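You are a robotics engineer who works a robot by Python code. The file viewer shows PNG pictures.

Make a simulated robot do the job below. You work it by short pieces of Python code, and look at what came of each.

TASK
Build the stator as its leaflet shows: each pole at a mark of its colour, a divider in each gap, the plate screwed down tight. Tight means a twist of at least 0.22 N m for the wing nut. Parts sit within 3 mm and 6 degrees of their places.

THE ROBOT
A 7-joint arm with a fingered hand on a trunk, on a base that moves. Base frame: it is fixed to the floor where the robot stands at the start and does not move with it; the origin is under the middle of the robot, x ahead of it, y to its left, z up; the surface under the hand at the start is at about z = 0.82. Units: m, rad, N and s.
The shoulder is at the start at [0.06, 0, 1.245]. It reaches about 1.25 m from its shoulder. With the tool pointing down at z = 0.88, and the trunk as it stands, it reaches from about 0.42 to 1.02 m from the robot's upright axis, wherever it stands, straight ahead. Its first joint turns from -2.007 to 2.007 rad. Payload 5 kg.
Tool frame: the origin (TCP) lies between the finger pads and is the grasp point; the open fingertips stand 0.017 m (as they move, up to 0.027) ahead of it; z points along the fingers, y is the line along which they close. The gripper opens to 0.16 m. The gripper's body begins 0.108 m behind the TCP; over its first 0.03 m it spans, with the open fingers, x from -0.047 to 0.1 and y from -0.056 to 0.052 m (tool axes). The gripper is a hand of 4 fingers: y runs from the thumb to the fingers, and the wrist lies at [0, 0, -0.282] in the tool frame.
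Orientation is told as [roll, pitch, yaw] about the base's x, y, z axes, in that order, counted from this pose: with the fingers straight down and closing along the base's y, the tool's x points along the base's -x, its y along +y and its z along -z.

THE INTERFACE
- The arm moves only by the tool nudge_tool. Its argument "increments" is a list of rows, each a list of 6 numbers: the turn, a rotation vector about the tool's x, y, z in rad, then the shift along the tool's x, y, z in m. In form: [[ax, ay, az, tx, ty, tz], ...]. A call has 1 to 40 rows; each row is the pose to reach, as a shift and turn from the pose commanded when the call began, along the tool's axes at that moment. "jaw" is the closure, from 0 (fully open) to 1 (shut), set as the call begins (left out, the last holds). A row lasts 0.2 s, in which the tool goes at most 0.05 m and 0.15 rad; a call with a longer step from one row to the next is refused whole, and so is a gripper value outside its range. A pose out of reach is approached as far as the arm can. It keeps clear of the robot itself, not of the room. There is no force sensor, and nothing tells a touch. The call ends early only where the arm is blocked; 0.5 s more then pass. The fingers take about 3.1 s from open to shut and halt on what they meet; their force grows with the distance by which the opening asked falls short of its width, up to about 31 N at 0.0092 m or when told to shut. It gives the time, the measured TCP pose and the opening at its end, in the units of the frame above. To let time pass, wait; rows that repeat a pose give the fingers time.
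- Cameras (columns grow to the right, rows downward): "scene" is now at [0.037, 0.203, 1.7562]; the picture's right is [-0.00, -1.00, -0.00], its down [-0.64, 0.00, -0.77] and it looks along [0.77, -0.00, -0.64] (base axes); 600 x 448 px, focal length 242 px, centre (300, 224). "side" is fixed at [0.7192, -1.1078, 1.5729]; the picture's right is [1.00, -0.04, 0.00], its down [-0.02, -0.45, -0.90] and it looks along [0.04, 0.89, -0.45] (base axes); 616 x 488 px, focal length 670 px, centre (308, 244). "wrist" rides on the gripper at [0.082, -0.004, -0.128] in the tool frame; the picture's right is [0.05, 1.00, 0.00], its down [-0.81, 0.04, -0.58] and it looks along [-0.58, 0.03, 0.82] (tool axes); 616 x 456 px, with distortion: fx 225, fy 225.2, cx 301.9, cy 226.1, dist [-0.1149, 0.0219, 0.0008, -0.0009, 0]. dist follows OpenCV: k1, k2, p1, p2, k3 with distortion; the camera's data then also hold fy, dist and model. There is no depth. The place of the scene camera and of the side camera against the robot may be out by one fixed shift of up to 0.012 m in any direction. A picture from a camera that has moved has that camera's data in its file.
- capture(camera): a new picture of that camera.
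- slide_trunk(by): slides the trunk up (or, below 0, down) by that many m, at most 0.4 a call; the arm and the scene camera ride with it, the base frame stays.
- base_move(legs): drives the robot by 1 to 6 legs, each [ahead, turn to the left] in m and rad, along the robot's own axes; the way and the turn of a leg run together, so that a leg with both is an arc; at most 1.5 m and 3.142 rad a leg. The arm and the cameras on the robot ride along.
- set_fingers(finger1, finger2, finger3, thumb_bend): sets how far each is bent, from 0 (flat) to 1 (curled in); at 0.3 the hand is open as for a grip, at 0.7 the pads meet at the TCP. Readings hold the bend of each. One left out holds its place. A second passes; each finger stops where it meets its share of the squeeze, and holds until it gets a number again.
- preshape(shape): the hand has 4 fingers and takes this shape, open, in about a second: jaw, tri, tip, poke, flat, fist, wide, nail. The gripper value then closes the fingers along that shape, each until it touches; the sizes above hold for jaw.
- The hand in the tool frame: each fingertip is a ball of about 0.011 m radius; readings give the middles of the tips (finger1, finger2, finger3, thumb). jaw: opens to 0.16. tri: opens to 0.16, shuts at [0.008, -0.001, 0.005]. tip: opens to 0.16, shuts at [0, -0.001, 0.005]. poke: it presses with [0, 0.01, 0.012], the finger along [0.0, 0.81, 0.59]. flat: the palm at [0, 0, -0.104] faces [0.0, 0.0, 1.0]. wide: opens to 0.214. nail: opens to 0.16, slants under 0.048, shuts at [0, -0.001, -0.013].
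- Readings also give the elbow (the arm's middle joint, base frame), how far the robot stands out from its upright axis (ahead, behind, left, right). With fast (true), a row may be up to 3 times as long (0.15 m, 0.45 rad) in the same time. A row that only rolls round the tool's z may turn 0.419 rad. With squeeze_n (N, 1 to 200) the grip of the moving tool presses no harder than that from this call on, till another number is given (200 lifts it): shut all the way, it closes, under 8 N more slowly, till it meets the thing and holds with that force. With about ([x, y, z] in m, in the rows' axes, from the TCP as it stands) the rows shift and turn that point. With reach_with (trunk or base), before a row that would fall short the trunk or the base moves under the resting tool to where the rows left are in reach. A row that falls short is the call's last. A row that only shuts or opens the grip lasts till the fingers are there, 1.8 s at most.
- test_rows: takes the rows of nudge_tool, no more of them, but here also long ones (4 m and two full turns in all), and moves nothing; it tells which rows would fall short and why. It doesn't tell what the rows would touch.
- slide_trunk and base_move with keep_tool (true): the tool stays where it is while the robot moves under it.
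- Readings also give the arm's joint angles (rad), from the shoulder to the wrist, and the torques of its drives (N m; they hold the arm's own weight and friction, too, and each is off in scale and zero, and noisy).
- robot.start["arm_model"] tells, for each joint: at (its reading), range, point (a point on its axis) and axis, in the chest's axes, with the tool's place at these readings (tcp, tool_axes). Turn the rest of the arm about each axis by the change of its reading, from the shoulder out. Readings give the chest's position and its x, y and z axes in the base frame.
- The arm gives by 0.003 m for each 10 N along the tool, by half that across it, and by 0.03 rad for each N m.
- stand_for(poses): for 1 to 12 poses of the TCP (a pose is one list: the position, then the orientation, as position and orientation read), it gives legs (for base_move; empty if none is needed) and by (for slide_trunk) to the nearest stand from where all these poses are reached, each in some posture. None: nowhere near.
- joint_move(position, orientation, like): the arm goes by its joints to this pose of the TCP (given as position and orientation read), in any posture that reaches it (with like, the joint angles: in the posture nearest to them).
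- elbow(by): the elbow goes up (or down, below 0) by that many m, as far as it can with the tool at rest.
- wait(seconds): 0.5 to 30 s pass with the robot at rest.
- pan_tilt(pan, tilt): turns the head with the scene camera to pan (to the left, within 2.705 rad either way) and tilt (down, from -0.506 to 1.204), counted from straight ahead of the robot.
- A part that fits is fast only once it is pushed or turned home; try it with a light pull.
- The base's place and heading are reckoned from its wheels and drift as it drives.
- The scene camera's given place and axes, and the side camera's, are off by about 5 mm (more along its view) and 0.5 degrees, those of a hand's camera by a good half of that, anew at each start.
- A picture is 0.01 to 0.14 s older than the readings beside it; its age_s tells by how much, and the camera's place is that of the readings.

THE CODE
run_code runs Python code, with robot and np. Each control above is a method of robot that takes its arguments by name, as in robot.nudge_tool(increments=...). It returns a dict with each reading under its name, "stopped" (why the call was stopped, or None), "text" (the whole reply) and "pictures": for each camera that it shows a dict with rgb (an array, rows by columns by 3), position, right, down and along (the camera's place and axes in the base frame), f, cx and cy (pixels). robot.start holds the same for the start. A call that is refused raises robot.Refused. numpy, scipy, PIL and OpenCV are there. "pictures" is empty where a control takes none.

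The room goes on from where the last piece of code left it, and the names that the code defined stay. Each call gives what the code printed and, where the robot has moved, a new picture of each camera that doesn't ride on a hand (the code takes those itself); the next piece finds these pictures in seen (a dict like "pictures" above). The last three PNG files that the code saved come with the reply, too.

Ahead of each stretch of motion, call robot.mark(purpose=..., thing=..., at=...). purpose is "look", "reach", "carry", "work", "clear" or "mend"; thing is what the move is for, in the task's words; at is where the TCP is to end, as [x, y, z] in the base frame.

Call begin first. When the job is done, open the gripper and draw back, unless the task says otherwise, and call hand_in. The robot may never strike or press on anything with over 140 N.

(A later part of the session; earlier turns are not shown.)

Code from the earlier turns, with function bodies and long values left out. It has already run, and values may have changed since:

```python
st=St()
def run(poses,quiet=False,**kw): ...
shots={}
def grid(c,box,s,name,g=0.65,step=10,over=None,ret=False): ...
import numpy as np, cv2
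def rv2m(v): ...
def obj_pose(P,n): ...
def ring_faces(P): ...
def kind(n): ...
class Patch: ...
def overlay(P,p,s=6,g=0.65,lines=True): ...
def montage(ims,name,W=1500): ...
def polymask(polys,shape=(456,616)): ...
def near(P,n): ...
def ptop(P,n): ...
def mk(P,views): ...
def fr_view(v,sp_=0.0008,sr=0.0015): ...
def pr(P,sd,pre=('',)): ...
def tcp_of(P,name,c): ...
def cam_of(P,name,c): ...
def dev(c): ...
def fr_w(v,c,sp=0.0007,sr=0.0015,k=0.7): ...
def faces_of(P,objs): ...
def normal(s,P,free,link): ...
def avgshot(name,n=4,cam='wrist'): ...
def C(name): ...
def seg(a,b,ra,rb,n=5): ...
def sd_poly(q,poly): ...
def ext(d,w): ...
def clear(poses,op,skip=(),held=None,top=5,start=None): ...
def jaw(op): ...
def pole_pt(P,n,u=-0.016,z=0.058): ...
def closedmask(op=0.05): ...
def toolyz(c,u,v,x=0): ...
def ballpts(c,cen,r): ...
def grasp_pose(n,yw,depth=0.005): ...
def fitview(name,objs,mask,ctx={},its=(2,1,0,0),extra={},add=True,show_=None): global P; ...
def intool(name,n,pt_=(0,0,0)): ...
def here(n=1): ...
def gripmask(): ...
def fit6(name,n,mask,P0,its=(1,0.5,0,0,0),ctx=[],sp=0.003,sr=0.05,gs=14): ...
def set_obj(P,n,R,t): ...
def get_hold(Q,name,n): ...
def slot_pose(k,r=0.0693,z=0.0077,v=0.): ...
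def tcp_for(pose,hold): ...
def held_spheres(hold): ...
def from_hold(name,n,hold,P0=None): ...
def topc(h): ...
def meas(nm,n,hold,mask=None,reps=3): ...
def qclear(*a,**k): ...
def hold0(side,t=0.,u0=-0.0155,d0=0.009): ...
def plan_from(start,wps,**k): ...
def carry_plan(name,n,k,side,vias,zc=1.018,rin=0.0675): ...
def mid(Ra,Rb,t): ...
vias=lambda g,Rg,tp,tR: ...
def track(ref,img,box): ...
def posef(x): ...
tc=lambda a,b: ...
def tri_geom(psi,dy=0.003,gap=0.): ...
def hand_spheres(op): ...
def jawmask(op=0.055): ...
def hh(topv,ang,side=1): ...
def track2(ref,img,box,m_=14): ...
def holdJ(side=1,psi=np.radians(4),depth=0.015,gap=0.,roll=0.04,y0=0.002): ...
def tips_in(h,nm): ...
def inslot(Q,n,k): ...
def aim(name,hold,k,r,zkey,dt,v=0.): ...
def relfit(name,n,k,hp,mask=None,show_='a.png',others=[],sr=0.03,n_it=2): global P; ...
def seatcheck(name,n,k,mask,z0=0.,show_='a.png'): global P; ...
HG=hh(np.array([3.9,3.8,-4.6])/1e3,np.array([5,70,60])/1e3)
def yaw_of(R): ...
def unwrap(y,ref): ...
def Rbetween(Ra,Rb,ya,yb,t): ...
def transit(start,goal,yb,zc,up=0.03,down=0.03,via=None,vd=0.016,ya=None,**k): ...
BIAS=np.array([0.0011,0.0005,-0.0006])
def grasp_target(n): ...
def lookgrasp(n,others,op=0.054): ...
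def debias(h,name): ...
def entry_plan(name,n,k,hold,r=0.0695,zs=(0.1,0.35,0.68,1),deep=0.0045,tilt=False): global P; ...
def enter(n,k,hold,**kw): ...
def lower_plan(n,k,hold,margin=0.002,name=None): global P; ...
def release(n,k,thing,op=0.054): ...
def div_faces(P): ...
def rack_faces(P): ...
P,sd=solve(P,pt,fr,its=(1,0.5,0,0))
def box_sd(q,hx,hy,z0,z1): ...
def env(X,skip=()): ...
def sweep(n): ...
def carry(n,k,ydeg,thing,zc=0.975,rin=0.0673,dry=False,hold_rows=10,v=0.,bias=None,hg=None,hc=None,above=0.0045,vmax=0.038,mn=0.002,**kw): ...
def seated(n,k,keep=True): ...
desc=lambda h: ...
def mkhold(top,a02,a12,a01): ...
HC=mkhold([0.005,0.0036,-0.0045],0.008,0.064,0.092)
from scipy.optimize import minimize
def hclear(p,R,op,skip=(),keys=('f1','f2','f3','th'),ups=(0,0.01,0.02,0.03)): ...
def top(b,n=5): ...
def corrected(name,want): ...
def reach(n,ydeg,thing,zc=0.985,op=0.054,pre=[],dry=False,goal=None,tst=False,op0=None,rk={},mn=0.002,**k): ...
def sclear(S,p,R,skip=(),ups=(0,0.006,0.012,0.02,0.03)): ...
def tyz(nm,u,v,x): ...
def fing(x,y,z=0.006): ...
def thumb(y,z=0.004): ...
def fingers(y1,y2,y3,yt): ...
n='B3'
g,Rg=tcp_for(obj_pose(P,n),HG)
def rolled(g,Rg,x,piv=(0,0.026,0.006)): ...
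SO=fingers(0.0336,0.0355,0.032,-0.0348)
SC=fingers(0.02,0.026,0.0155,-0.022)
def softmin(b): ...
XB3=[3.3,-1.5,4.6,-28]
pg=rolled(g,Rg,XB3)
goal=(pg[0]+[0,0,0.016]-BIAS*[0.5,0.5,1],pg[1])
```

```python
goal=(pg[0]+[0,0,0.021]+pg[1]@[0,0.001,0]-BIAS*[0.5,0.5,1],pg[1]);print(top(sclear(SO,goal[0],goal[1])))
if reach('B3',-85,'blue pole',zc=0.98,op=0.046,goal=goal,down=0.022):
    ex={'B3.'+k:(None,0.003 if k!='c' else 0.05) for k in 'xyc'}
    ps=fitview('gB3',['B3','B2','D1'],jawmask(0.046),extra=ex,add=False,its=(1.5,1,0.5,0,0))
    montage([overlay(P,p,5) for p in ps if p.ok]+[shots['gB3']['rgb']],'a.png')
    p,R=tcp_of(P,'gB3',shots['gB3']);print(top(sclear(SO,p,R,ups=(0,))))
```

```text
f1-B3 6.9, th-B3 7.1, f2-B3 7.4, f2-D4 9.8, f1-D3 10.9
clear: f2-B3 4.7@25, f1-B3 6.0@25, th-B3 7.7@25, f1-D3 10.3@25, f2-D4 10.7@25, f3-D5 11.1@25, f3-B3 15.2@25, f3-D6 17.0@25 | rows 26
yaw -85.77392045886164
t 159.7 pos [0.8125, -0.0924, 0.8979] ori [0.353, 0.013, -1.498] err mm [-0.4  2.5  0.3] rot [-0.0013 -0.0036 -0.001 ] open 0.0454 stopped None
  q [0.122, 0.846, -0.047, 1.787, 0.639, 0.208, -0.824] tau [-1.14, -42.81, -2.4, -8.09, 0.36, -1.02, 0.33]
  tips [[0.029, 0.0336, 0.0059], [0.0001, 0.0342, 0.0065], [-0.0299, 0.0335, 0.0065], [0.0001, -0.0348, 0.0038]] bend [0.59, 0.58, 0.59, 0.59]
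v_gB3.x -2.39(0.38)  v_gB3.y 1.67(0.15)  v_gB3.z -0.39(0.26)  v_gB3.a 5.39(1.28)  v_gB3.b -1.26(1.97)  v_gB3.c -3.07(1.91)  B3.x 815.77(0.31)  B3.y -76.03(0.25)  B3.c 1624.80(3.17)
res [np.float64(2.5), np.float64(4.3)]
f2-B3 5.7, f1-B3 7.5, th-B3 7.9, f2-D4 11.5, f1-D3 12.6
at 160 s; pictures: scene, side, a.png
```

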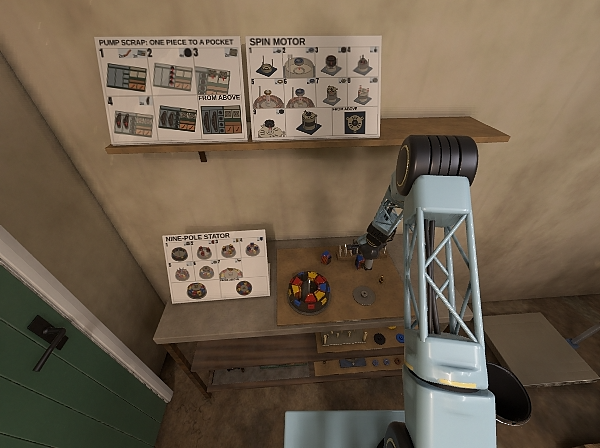

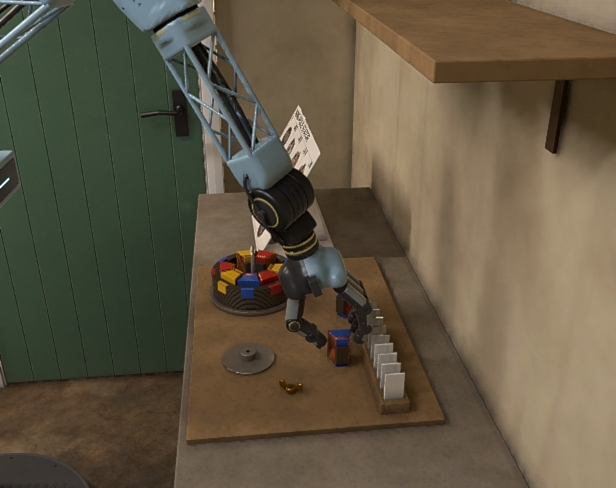

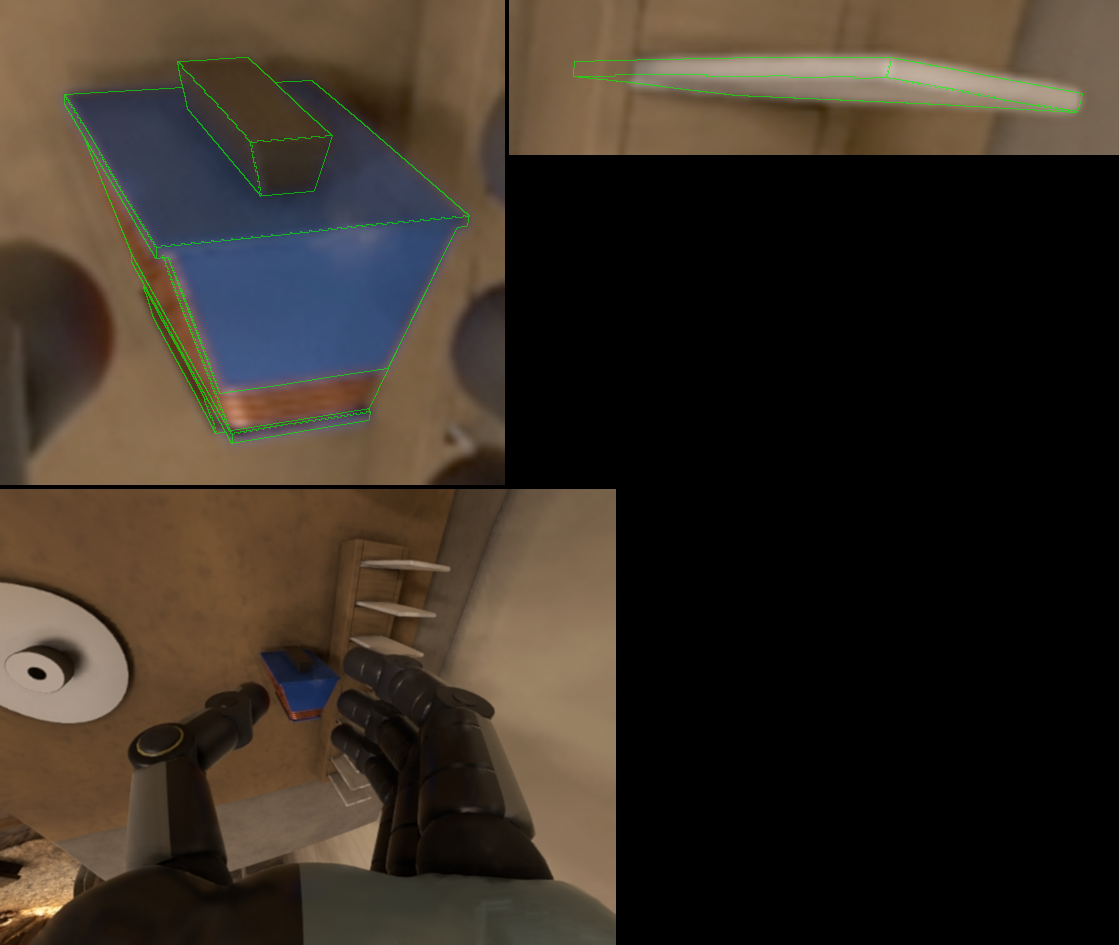

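```python
n='B3';g,Rg=tcp_for(obj_pose(P,n),HG);SO=fingers(0.0336,0.0342,0.0335,-0.0348)
for dy in (-1.5,-0.5,0.3): print(dy,top(sclear(SO,*rolled(g,Rg,[3.3,dy,4.6,-28]))))
XB3=[3.3,-0.5,4.6,-28];pg=rolled(g,Rg,XB3);gf=rolled(g,Rg,[0.3,0,0,-4])
hgB3=(gf[1].T@obj_pose(P,n)[0],gf[1].T@(obj_pose(P,n)[1]-gf[0]));print(desc(hgB3))
hcB3=mkhold([0.005,0.0036,-0.0045],0.008,0.085,0.092)
def carry(n,k,ydeg,thing,zc=0.975,rin=0.0673,dry=False,hold_rows=10,v=0.,bias=None,hg=None,hc=None,above=0.0045,vmax=0.038,mn=0.002,lead=[],dg=(0,0,0),skip=[],**kw):
    hg=hg or HG;hc=hc or HC;gt=tcp_for(obj_pose(P,n),hg)
    g,Rg=corrected('g'+n,gt);g=g+np.array(dg);first=lead+[(g,Rg)]*hold_rows
    tp,tR=tcp_for(slot_pose(k,rin,P['r.h']-P['p.kz0']+above,v),hc)
    hs=held_spheres(hc);hs[:,3]=0.004
    pl,yb=transit(gt,(tp,tR),np.radians(ydeg),zc,up=0.05,down=0.03,vd=0.012,acc=0.3,v=vmax,**kw)
    m=clear(pl[:-2],0.022,skip=[n,'board']+skip,held=hs,top=8,start=pl[0]);clear(pl[-2:],0.015,skip=[n,'board'],top=3,start=pl[-3]);print('yaw',np.degrees(yb),'rows',len(pl))
    tp=tp-(BIAS if bias is None else np.array(bias))
    pl,yb=transit((g,Rg),(tp,tR),np.radians(ydeg),zc,up=0.05,down=0.03,vd=0.012,acc=0.3,v=vmax,**kw)
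    if dry or m<mn: return False
    robot.mark(purpose='carry',thing=thing,at=[float(tp[0]),float(tp[1]),0.92])
    r=run(first+pl,jaw=jaw(0.018));st.yaw=yb;avgshot('e'+n);return True
carry('B3',8,-31,'blue pole',zc=0.99,hg=hgB3,hc=hcB3,via=[(0.62,0.09),(0.595,0.15)],dry=True)
carry('B3',8,-31,'blue pole',zc=1.025,hg=hgB3,hc=hcB3,dry=True)
carry('B3',5,-151,'blue pole',zc=0.99,hg=hgB3,hc=hcB3,dry=True)
```

```text
-1.5 f2-B3 2.3, f1-B3 3.3, f1-D3 4.3, f2-D4 4.6, f3-D5 5.7
-0.5 f2-B3 3.2, f1-D3 3.3, f2-D4 3.7, f1-B3 3.8, f3-D5 4.9
0.3 f1-D3 2.6, f2-D4 3.0, f2-B3 3.9, f3-D5 4.2, f1-B3 4.2
[  3.6    4.24  -5.48   4.99 109.66  59.86]
clear: held-R2 4.3@15, held-Y3 4.4@15, f3-D5 5.5@0, f2-D4 5.6@0, f1-D3 5.9@0, f3-stud 9.5@14, f3-D6 10.4@0, held-ring 11.7@15 | rows 16
clear: f3-stud 8.7@0, th-R2 12.5@1, f2-Y3 15.4@1 | rows 2
yaw -30.68961289955365 rows 18
clear: held-R2 4.3@16, held-Y3 4.4@16, f3-D5 5.5@0, f2-D4 5.6@0, f1-D3 5.9@0, f3-D6 10.4@0, f3-stud 10.9@16, held-ring 11.4@16 | rows 17
clear: f3-stud 8.9@0, th-R2 12.5@1, f2-Y3 15.4@1 | rows 2
yaw -30.68961289955365 rows 19
clear: held-Y2 4.3@13, held-R1 5.0@13, f3-D5 5.5@0, f2-D4 5.7@0, f1-D3 6.0@0, f3-D6 10.5@0, held-ring 11.9@13, f3-stud 12.3@13 | rows 14
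clear: f3-stud 9.0@0, th-R1 12.5@1, f2-Y2 15.4@1 | rows 2
yaw -150.68961289955362 rows 16
at 160 s; pictures: none, as the robot has not moved
```

```python
pc=corrected('gB3',pg);gc=corrected('gB3',gf);dg=np.array([-0.001,0.0005,0.0003]);gc=(gc[0]+dg,gc[1])
run([(st.p+(pc[0]-st.p)*np.array([min(1,a*2),min(1,a*2),a]),pc[1]) for a in (0.2,0.55,0.87,1)],quiet=True)
m1=corrected('gB3',rolled(g,Rg,[2.2,-0.3,2.5,-16]));lead=[(m1[0]+dg/2,m1[1])]
if carry('B3',5,-151,'blue pole',zc=0.99,hg=hgB3,hc=hcB3,lead=lead,dg=dg,hold_rows=9,bias=[0.0,0.002,-0.0005]): hold=relfit('eB3','B3',5,hcB3)
```

```text
clear: held-Y2 4.3@13, held-R1 5.0@13, f3-D5 5.5@0, f2-D4 5.7@0, f1-D3 6.0@0, f3-D6 10.5@0, held-ring 11.9@13, f3-stud 12.3@13 | rows 14
clear: f3-stud 9.0@0, th-R1 12.5@1, f2-Y2 15.4@1 | rows 2
yaw -150.68961289955362 rows 16
t 166.4 pos [0.6919, 0.1813, 0.9336] ori [0.082, 0.007, -2.628] err mm [ 1.8  0.5 -0.5] rot [0.002  0.0022 0.0021] open 0.0212 stopped None
  q [-0.812, 0.874, -0.674, 1.841, 0.728, 0.658, 0.792] tau [-0.93, -42.59, -11.37, -6.86, 0.28, -0.73, 0.31]
  tips [[0.0301, 0.0198, 0.0059], [-0.0002, 0.0271, 0.0072], [-0.0304, 0.0163, 0.005], [0.0002, -0.0222, 0.0042]] bend [0.66, 0.62, 0.68, 0.65]
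v_eB3.x -0.07(0.07)  v_eB3.y 0.89(0.07)  v_eB3.z -0.96(0.11)  v_eB3.a 4.13(0.98)  v_eB3.b 0.05(1.05)  v_eB3.c 0.20(1.02)
eB3 166.4 hold [  4.3    5.12  -4.59   4.32 115.78  69.97] res 3.8 3.5
[array([  8.2, -13.9,  43.9]), array([-21.5, -23.4,  43.3]), array([-52.4, -14.6,  44.1]), array([-24.6,  25.8,  40.6])]
slot 5: back r 66.31  v -0.57  key above ring 4.34  bottom above seat 42.57 | lean out -2.4 lean v -35.2 yaw 23.1 mrad
at 166 s; pictures: scene, side, a.png
```

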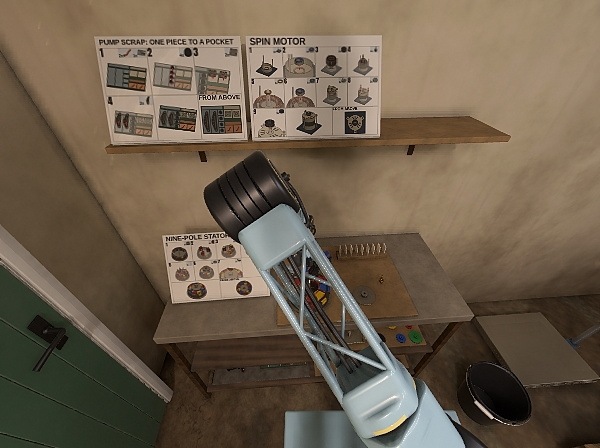

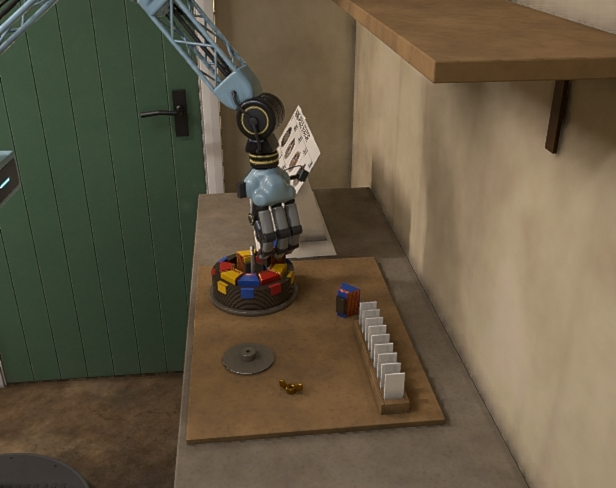

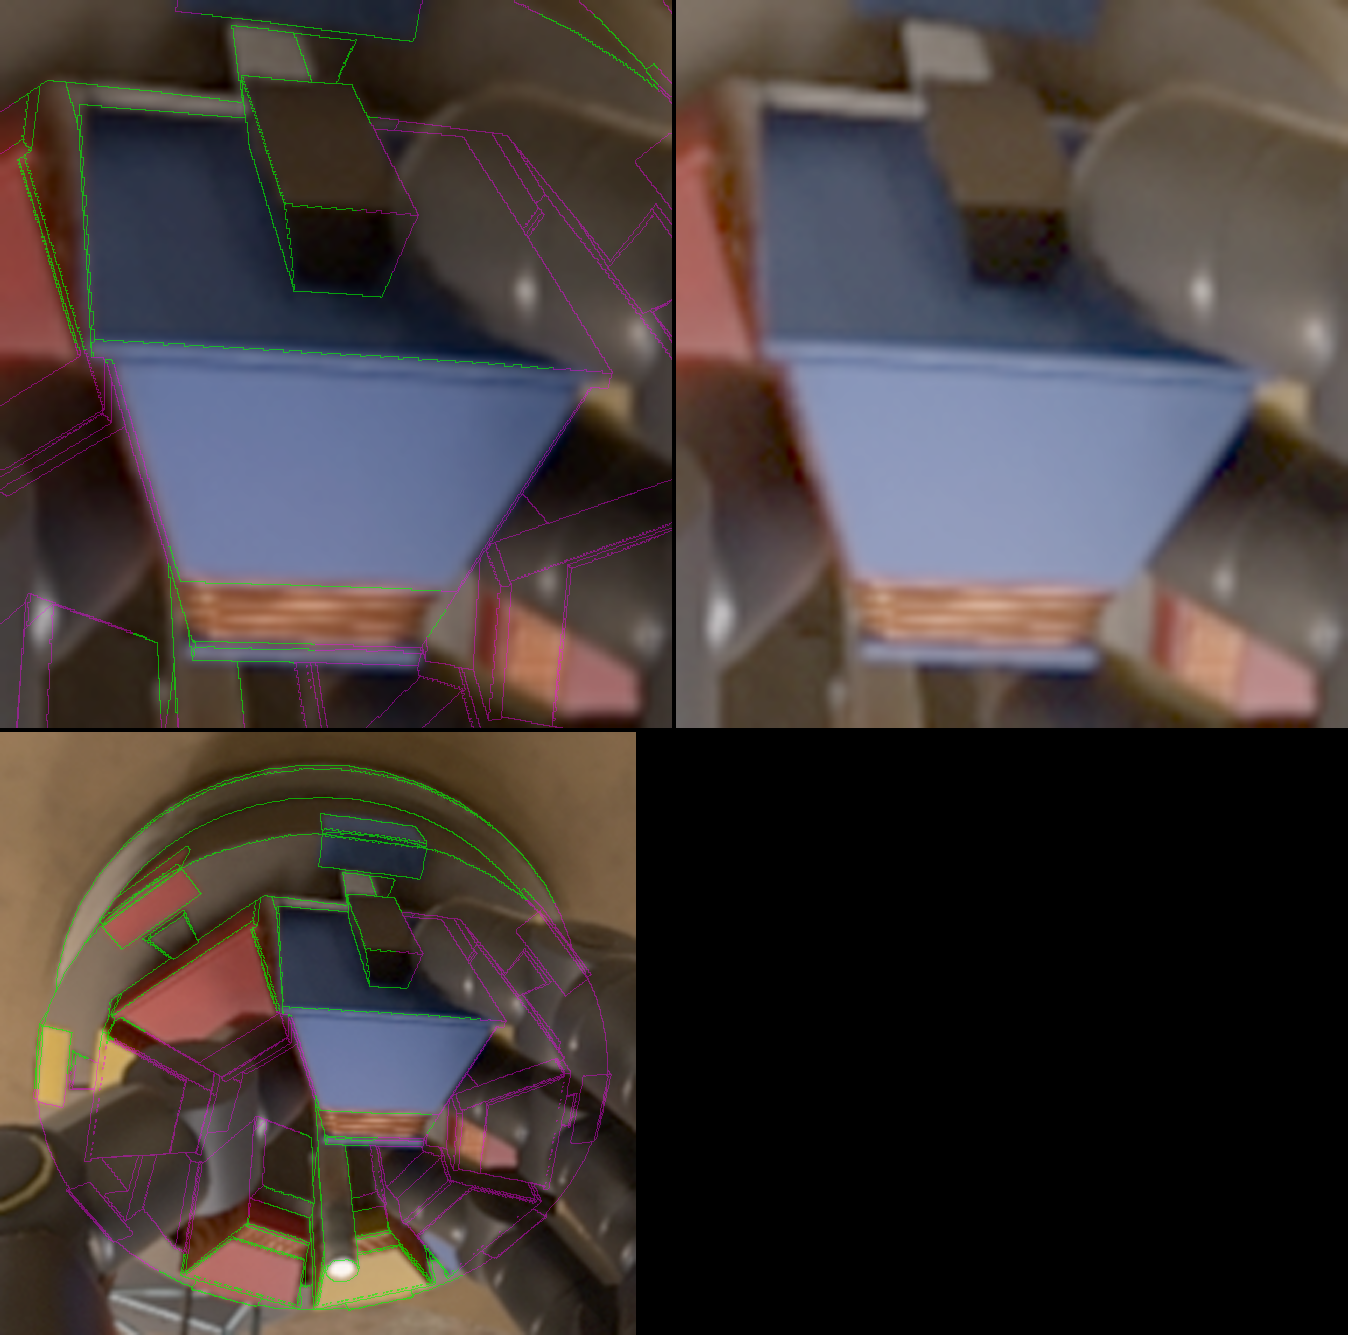

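```python
hold=enter('B3',5,hold,r=0.0694,tilt=0.6,deep=0.0042);lp=lower_plan('B3',5,hold)
```

```text
slot 5: back r 66.01  v -0.68  key above ring 3.75  bottom above seat 41.98 | lean out -2.4 lean v -35.2 yaw 23.1 mrad
shift [ 2.36  3.35 -0.03] turn [-21.1   1.4 -23.1] down 7.9
t 167.6 pos [0.6928, 0.1846, 0.9254] ori [0.102, 0.006, -2.654] err mm [ 0.4  0.4 -0.7] rot [ 0.0039  0.0007 -0.001 ] open 0.0212 stopped None
  q [-0.831, 0.895, -0.684, 1.833, 0.73, 0.653, 0.836] tau [-2.45, -42.13, -11.99, -7.39, 0.39, -0.51, 0.29]
  tips [[0.0301, 0.0198, 0.0059], [-0.0002, 0.0271, 0.0072], [-0.0304, 0.0163, 0.005], [0.0002, -0.0222, 0.0042]] bend [0.66, 0.62, 0.68, 0.65]
v_fB3.x -0.51(0.08)  v_fB3.y 1.72(0.08)  v_fB3.z 0.08(0.11)  v_fB3.a 6.68(0.93)  v_fB3.b -0.30(0.96)  v_fB3.c -3.38(1.05)
fB3 167.6 hold [ 4.24  4.98 -4.1   7.9  97.5  74.48] res 3.2 3.4
[array([  8.3, -13.8,  44.2]), array([-21.3, -23.4,  43.4]), array([-52.3, -14.7,  44.3]), array([-24.6,  25.9,  41.6])]
slot 5: back r 69.51  v 0.25  key above ring -3.10  bottom above seat 35.13 | lean out -0.5 lean v 2.3 yaw -8.2 mrad
shift [ 0.19 -0.2   0.  ] down 0.003 limited by R1 left to slide 29.5
at 168 s; pictures: scene, side, a.png
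```

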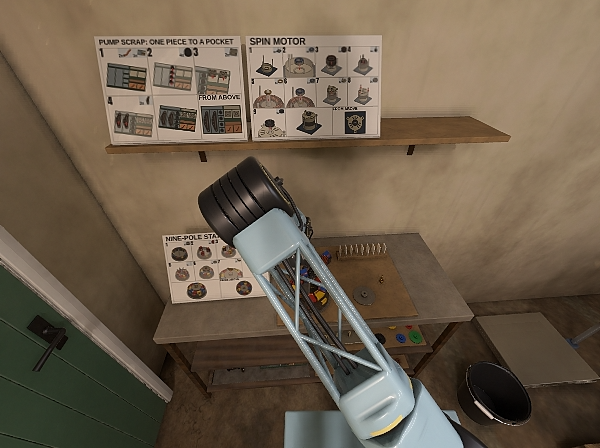

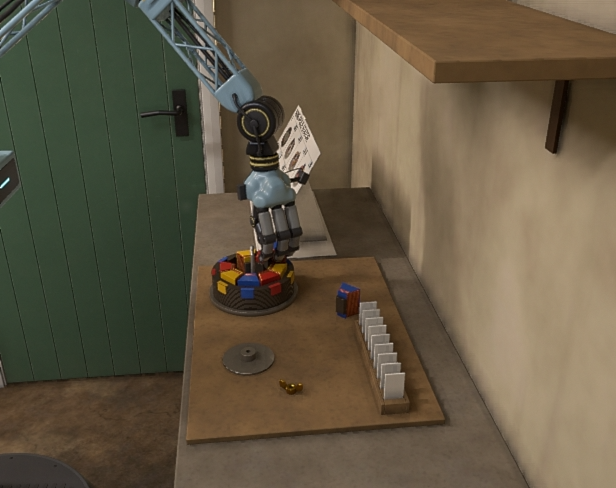

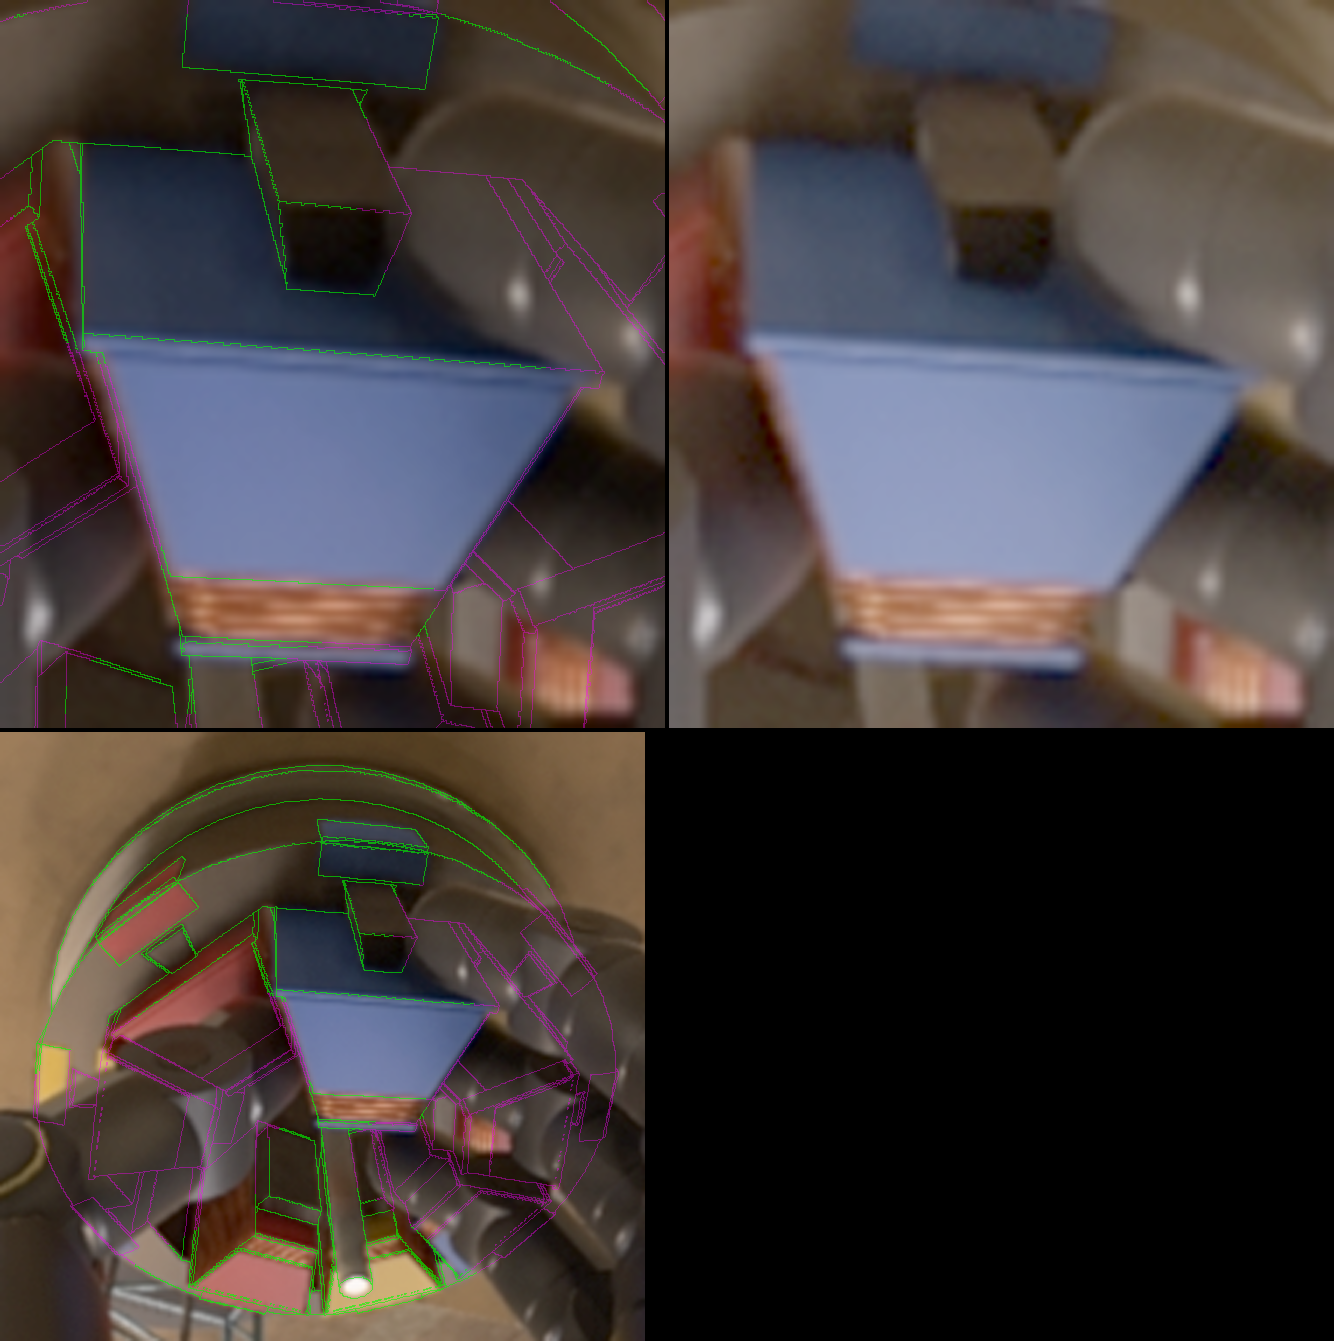

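```python
robot.mark(purpose='clear',thing='blue pole',at=[float(a) for a in st.p+[0,0,0.010]])
q=lp[-1];run([q,q]+[(q[0]+[0,0,z],q[1]) for z in (0.003,0.012)],jaw=jaw(0.05));avgshot('sB3');seatcheck('sB3','B3',5,jawmask(0.05),z0=0.0022)
T=np.array(st.last['fingertips']);SO=fingers(*T[:,1]);n='B2';g,Rg=tcp_for(obj_pose(P,n),HG)
for rl in (0,-8,-14):
    r=minimize(lambda x: softmin(sclear(SO,*rolled(g,Rg,np.r_[x,rl])))+0.012*(x**2).sum(),[5,3,-3],method='Nelder-Mead',options=dict(maxfev=70,initial_simplex=np.array([[5,3,-3],[8,3,-3],[5,5,-3],[5,3,-7]])))
    print(rl,np.round(r.x,1),top(sclear(SO,*rolled(g,Rg,np.r_[r.x,rl])),6))
```

```text
t 168.8 pos [0.6947, 0.1852, 0.9358] ori [0.102, 0.006, -2.654] err mm [2.1 1.2 0.7] rot [ 0.0039  0.0007 -0.001 ] open 0.0471 stopped None
  q [-0.836, 0.883, -0.693, 1.833, 0.717, 0.663, 0.841] tau [-1.61, -39.38, -12.03, -7.32, 0.2, -0.53, 0.41]
  tips [[0.0303, 0.0334, 0.0066], [0.0, 0.0384, 0.0056], [-0.0298, 0.0327, 0.0053], [-0.0006, -0.0349, 0.0042]] bend [0.59, 0.56, 0.59, 0.59]
v_sB3.x -0.36(0.07)  v_sB3.y 1.63(0.07)  v_sB3.z -0.08(0.10)  v_sB3.a 8.47(0.87)  v_sB3.b 0.25(0.94)  v_sB3.c -1.37(0.95)
res [np.float64(3.6)]
slot 5: back r 68.68  v 0.65  key above ring -35.49  bottom above seat 2.74 | lean out -1.9 lean v -10.5 yaw 0.6 mrad
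0 [7.3 1.1 0.1] f3-D1 7.1, f2-B2 7.2, th-B2 7.6, f1-B2 7.9, f3-B2 12.1, f3-rack 18.4
-8 [ 6.7  1.3 -0.8] f1-B2 7.4, th-B2 7.4, f2-B2 7.5, f3-D1 8.0, f3-B2 12.6, f3-rack 18.6
-14 [ 6.5  1.1 -1.1] f1-B2 7.1, th-B2 7.1, f2-B2 7.2, f3-D1 9.1, f3-B2 12.5, f3-rack 19.0
at 169 s; pictures: scene, side, a.png
```

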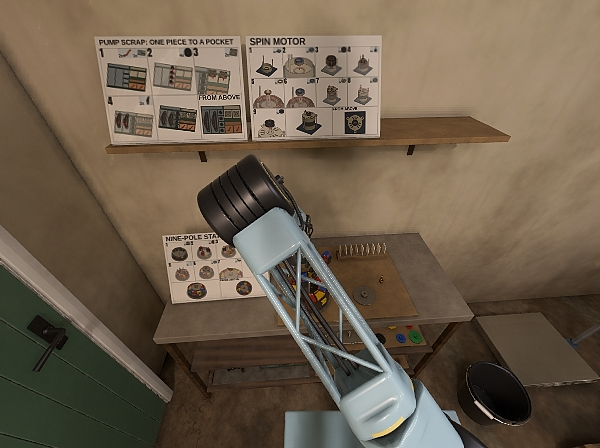

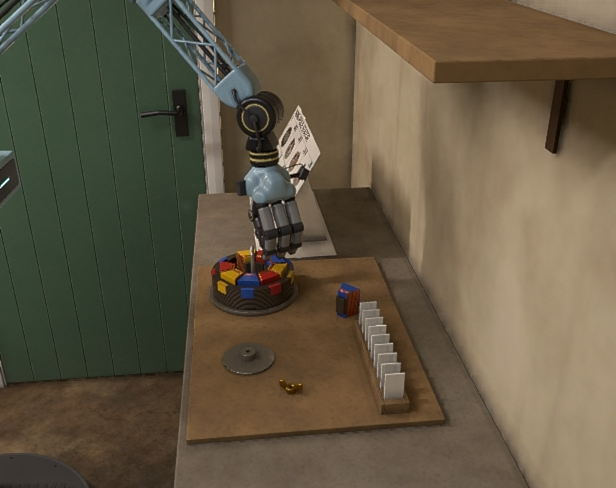

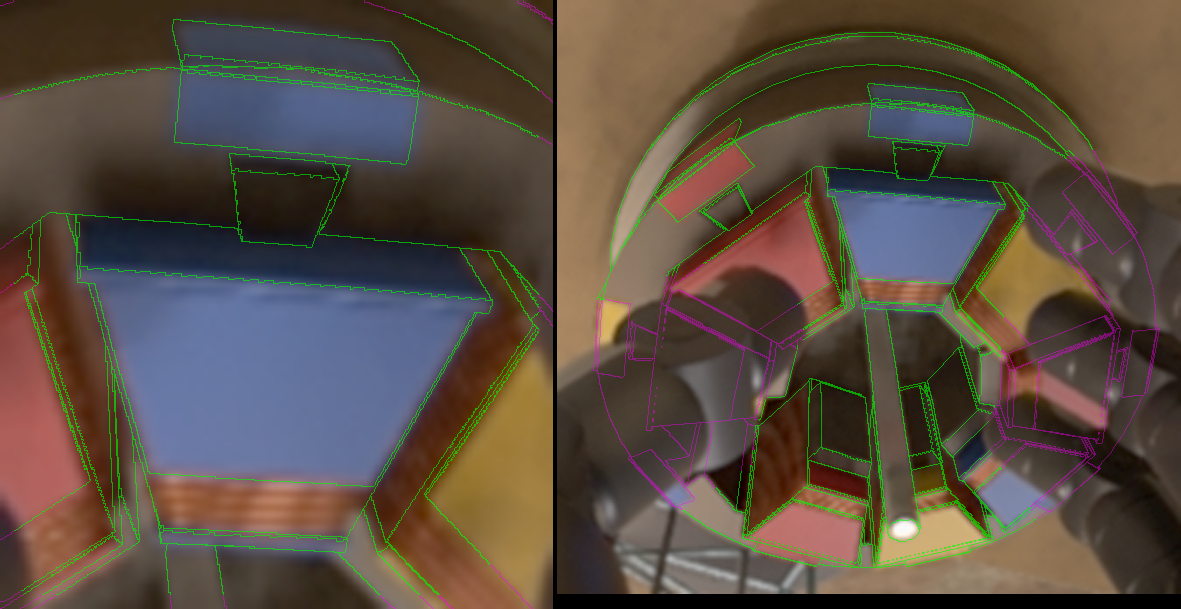

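```python
seated('B3',5)
pg=rolled(g,Rg,[6,2,0,0]);goal=(pg[0]-BIAS*[0.7,1,1],pg[1])
if reach('B2',-128,'blue pole',zc=0.965,op=0.05,goal=goal,up=0.015):
    lookgrasp('B2',[],op=0.05)
    p,R=tcp_of(P,'gB2',shots['gB2']);print(top(sclear(fingers(*np.array(st.last['fingertips'])[:,1]),p,R,ups=(0,))))
    carry('B2',8,-31,'blue pole',zc=1.025,dry=True)
    carry('B2',8,-31,'blue pole',zc=0.99,via=[(0.69,0.205),(0.635,0.215)],dry=True)
```

```text
clear: f3-D1 2.5@10, f2-B2 5.0@9, f1-B2 6.6@9, th-B2 10.1@10, f3-B2 15.0@10, f3-rack 17.1@10, th-R1 18.7@0, f2-D1 24.0@10 | rows 11
yaw -128.41208655198344
t 171.5 pos [0.842, 0.0709, 0.8809] ori [0.072, 0.006, -2.244] err mm [ 0.5  0.6 -3.1] rot [-0.0005 -0.0023 -0.0028] open 0.049 stopped None
  q [-0.447, 1.063, -0.545, 1.457, 0.646, 0.742, 0.353] tau [-0.93, -47.5, -10.55, -8.21, 0.52, -0.67, 0.18]
  tips [[0.0299, 0.0354, 0.0075], [-0.0001, 0.0365, 0.0076], [-0.0297, 0.0347, 0.0065], [-0.0003, -0.0372, 0.0036]] bend [0.58, 0.57, 0.58, 0.58]
v_gB2.x 0.36(1.27)  v_gB2.y 0.41(1.27)  v_gB2.z -1.37(0.23)  v_gB2.a -1.60(2.38)  v_gB2.b -1.92(2.15)  v_gB2.c -1.39(2.99)  B2.x 855.65(1.27)  B2.y 81.21(1.27)  B2.c 833.86(4.24)
res [np.float64(2.3)]
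[-1.85  3.47 -5.25  4.93 72.32 65.09]
f3-D1 4.6, f2-B2 5.4, f1-B2 7.2, th-B2 11.0, f3-B2 13.9
clear: held-Y3 4.5@16, held-R2 4.6@16, f3-D1 8.9@0, f3-stud 10.9@16, held-ring 11.8@16, held-stud 15.0@13, held-Y1 27.7@16, f3-rack 27.7@0 | rows 17
clear: f3-stud 8.7@0, th-R2 13.0@1, f2-Y3 15.2@1 | rows 2
yaw -30.707230144390145 rows 19
clear: held-Y3 4.4@16, held-R2 4.6@16, f3-D1 8.9@0, f3-stud 10.4@16, held-ring 11.8@16, held-stud 16.3@13, held-Y1 27.6@16, held-R1 27.6@16 | rows 17
clear: f3-stud 8.6@0, th-R2 13.0@1, f2-Y3 15.2@1 | rows 2
yaw -30.707230144390145 rows 19
at 171 s; pictures: scene, side, a.png
```

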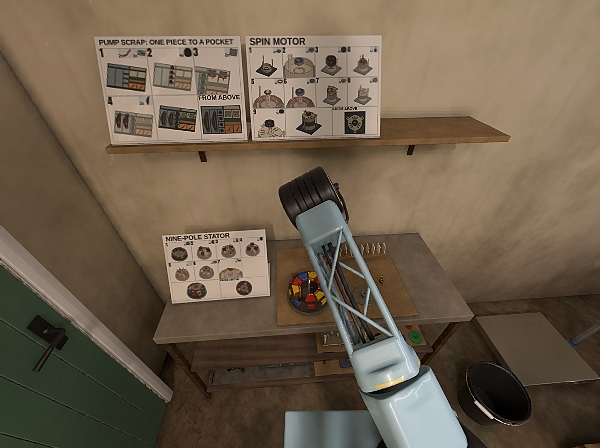

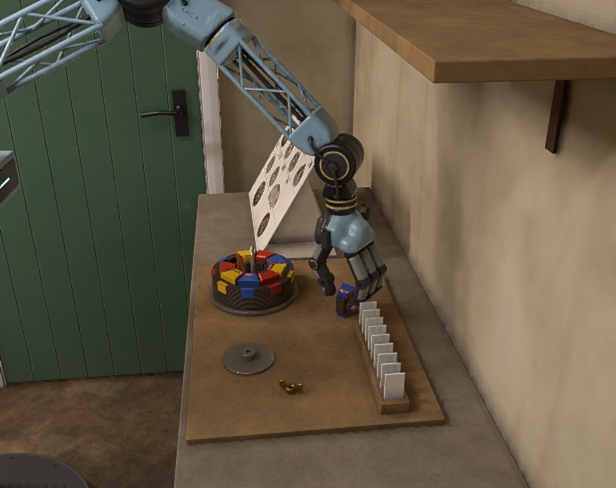

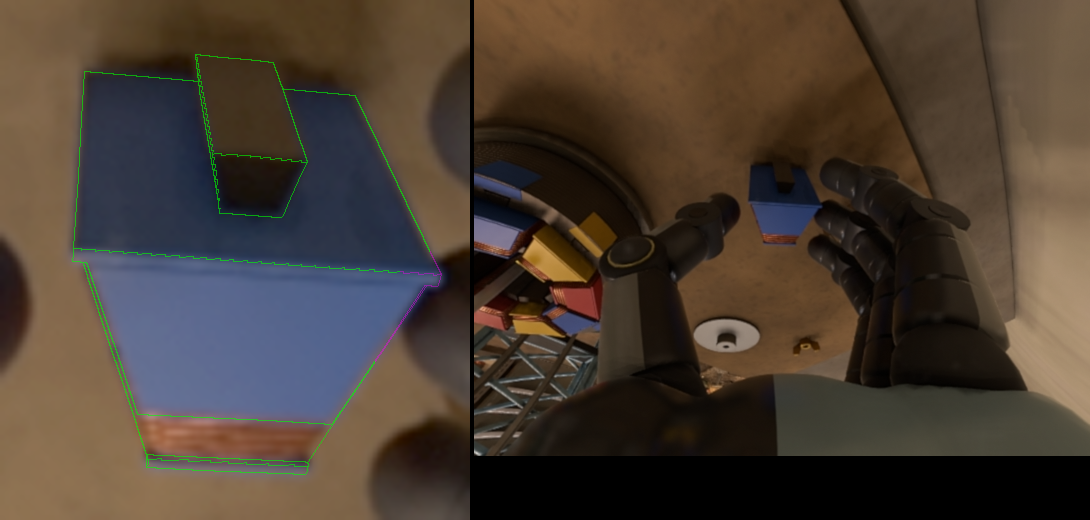

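```python
gc=corrected('gB2',tcp_for(obj_pose(P,'B2'),HG));lead=[(st.p+(gc[0]-st.p)*0.6,gc[1])]
if carry('B2',8,-31,'blue pole',zc=0.99,via=[(0.69,0.205),(0.635,0.215)],lead=lead,hold_rows=9,bias=[0.0,0.0008,-0.0003],mn=0.004): hold=relfit('eB2','B2',8,HC)
```

```text
clear: held-Y3 4.4@16, held-R2 4.6@16, f3-D1 8.9@0, f3-stud 10.4@16, held-ring 11.8@16, held-stud 16.3@13, held-Y1 27.6@16, held-R1 27.6@16 | rows 17
clear: f3-stud 8.6@0, th-R2 13.0@1, f2-Y3 15.2@1 | rows 2
yaw -30.707230144390145 rows 19
t 177.7 pos [0.6179, 0.1851, 0.9341] ori [0.058, 0.009, -0.535] err mm [3.1 0.  0.1] rot [-0.0046  0.0039  0.001 ] open 0.0224 stopped None
  q [-0.377, 0.661, -0.094, 2.042, 0.264, 0.414, -0.974] tau [-0.76, -39.04, -3.16, -7.6, 0.5, -0.48, 0.26]
  tips [[0.0304, 0.0191, 0.0063], [-0.0001, 0.0257, 0.0074], [-0.0303, 0.0151, 0.0035], [0.0004, -0.022, 0.0041]] bend [0.66, 0.62, 0.69, 0.65]
v_eB2.x 1.37(0.05)  v_eB2.y -0.10(0.06)  v_eB2.z -0.50(0.12)  v_eB2.a -5.55(1.13)  v_eB2.b 6.00(0.82)  v_eB2.c 0.19(0.69)
eB2 177.7 hold [  4.64   4.14  -4.59   5.68 105.89  76.51] res 2.8 2.8
[array([  8.3, -14. ,  43.4]), array([-21.6, -23. ,  42.9]), array([-52.6, -14.4,  45.4]), array([-24.8,  24.7,  41.1])]
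slot 8: back r 65.35  v 1.79  key above ring 4.47  bottom above seat 42.70 | lean out 0.0 lean v -50.2 yaw 16.3 mrad
at 178 s; pictures: scene, side, a.png
```

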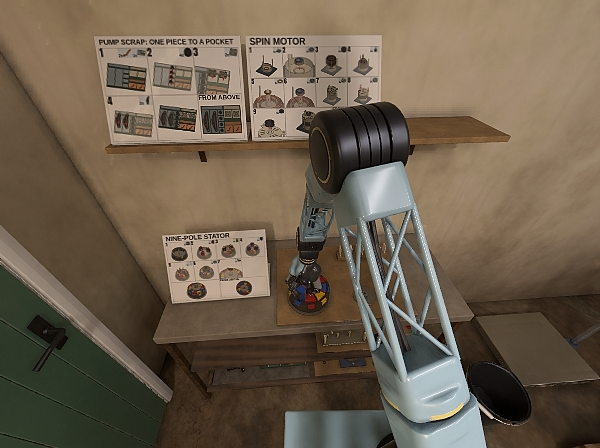

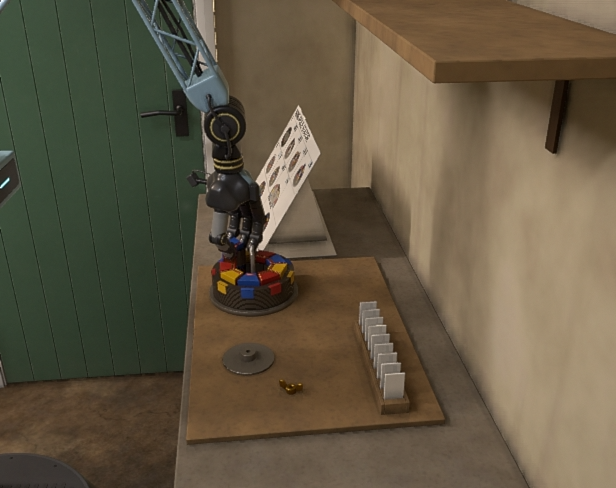

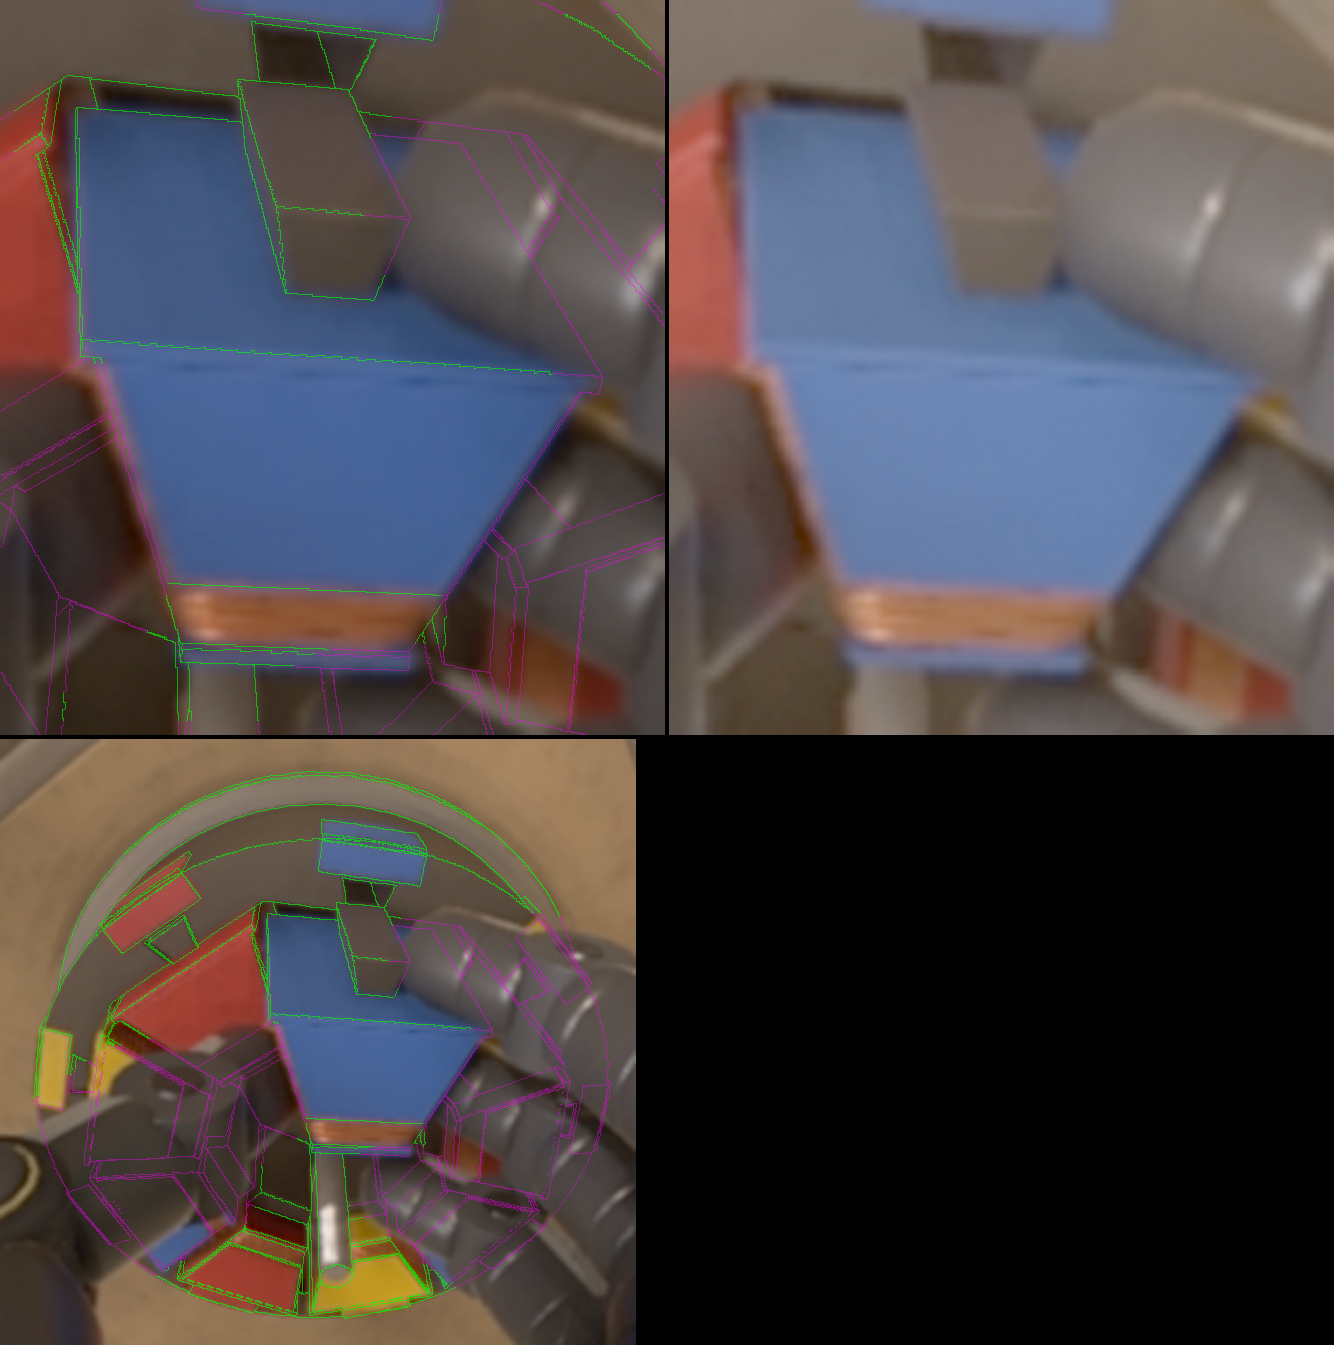

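```python
hold=enter('B2',8,hold,r=0.0694,tilt=0.7,deep=0.004,zs=(0.05,0.2,0.5,0.8,1));lp=lower_plan('B2',8,hold)
```

```text
slot 8: back r 64.90  v 1.65  key above ring 3.60  bottom above seat 41.82 | lean out 0.0 lean v -50.2 yaw 16.3 mrad
shift [-3.74  2.57 -0.07] turn [-35.1  -0.  -16.3] down 7.6
t 179.0 pos [0.6111, 0.1879, 0.9264] ori [0.103, 0.006, -0.55] err mm [0.  0.2 0.1] rot [ 0.004  -0.0013  0.002 ] open 0.0222 stopped None
  q [-0.328, 0.661, -0.044, 2.075, 0.297, 0.347, -1.004] tau [-1.63, -38.48, -2.15, -6.97, 0.46, -0.69, 0.28]
  tips [[0.0304, 0.0191, 0.0063], [-0.0001, 0.0257, 0.0074], [-0.0303, 0.0151, 0.0035], [0.0004, -0.022, 0.0041]] bend [0.66, 0.62, 0.69, 0.65]
v_fB2.x 0.76(0.05)  v_fB2.y 0.20(0.05)  v_fB2.z -0.30(0.12)  v_fB2.a 1.76(1.03)  v_fB2.b 3.41(0.82)  v_fB2.c 1.14(0.77)
fB2 179.0 hold [  4.45   4.17  -4.13  30.12 112.03  78.33] res 3.1 2.9
[array([  8.7, -13.9,  44.6]), array([-21.2, -23. ,  43.4]), array([-52.2, -14.4,  45.1]), array([-24.4,  24.7,  41.3])]
slot 8: back r 69.37  v 0.09  key above ring -3.86  bottom above seat 34.36 | lean out 22.3 lean v -12.0 yaw -0.6 mrad
shift [ 0.14 -0.42  0.  ] down 0.0025 limited by R2 left to slide 29.4
at 179 s; pictures: scene, side, a.png
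```

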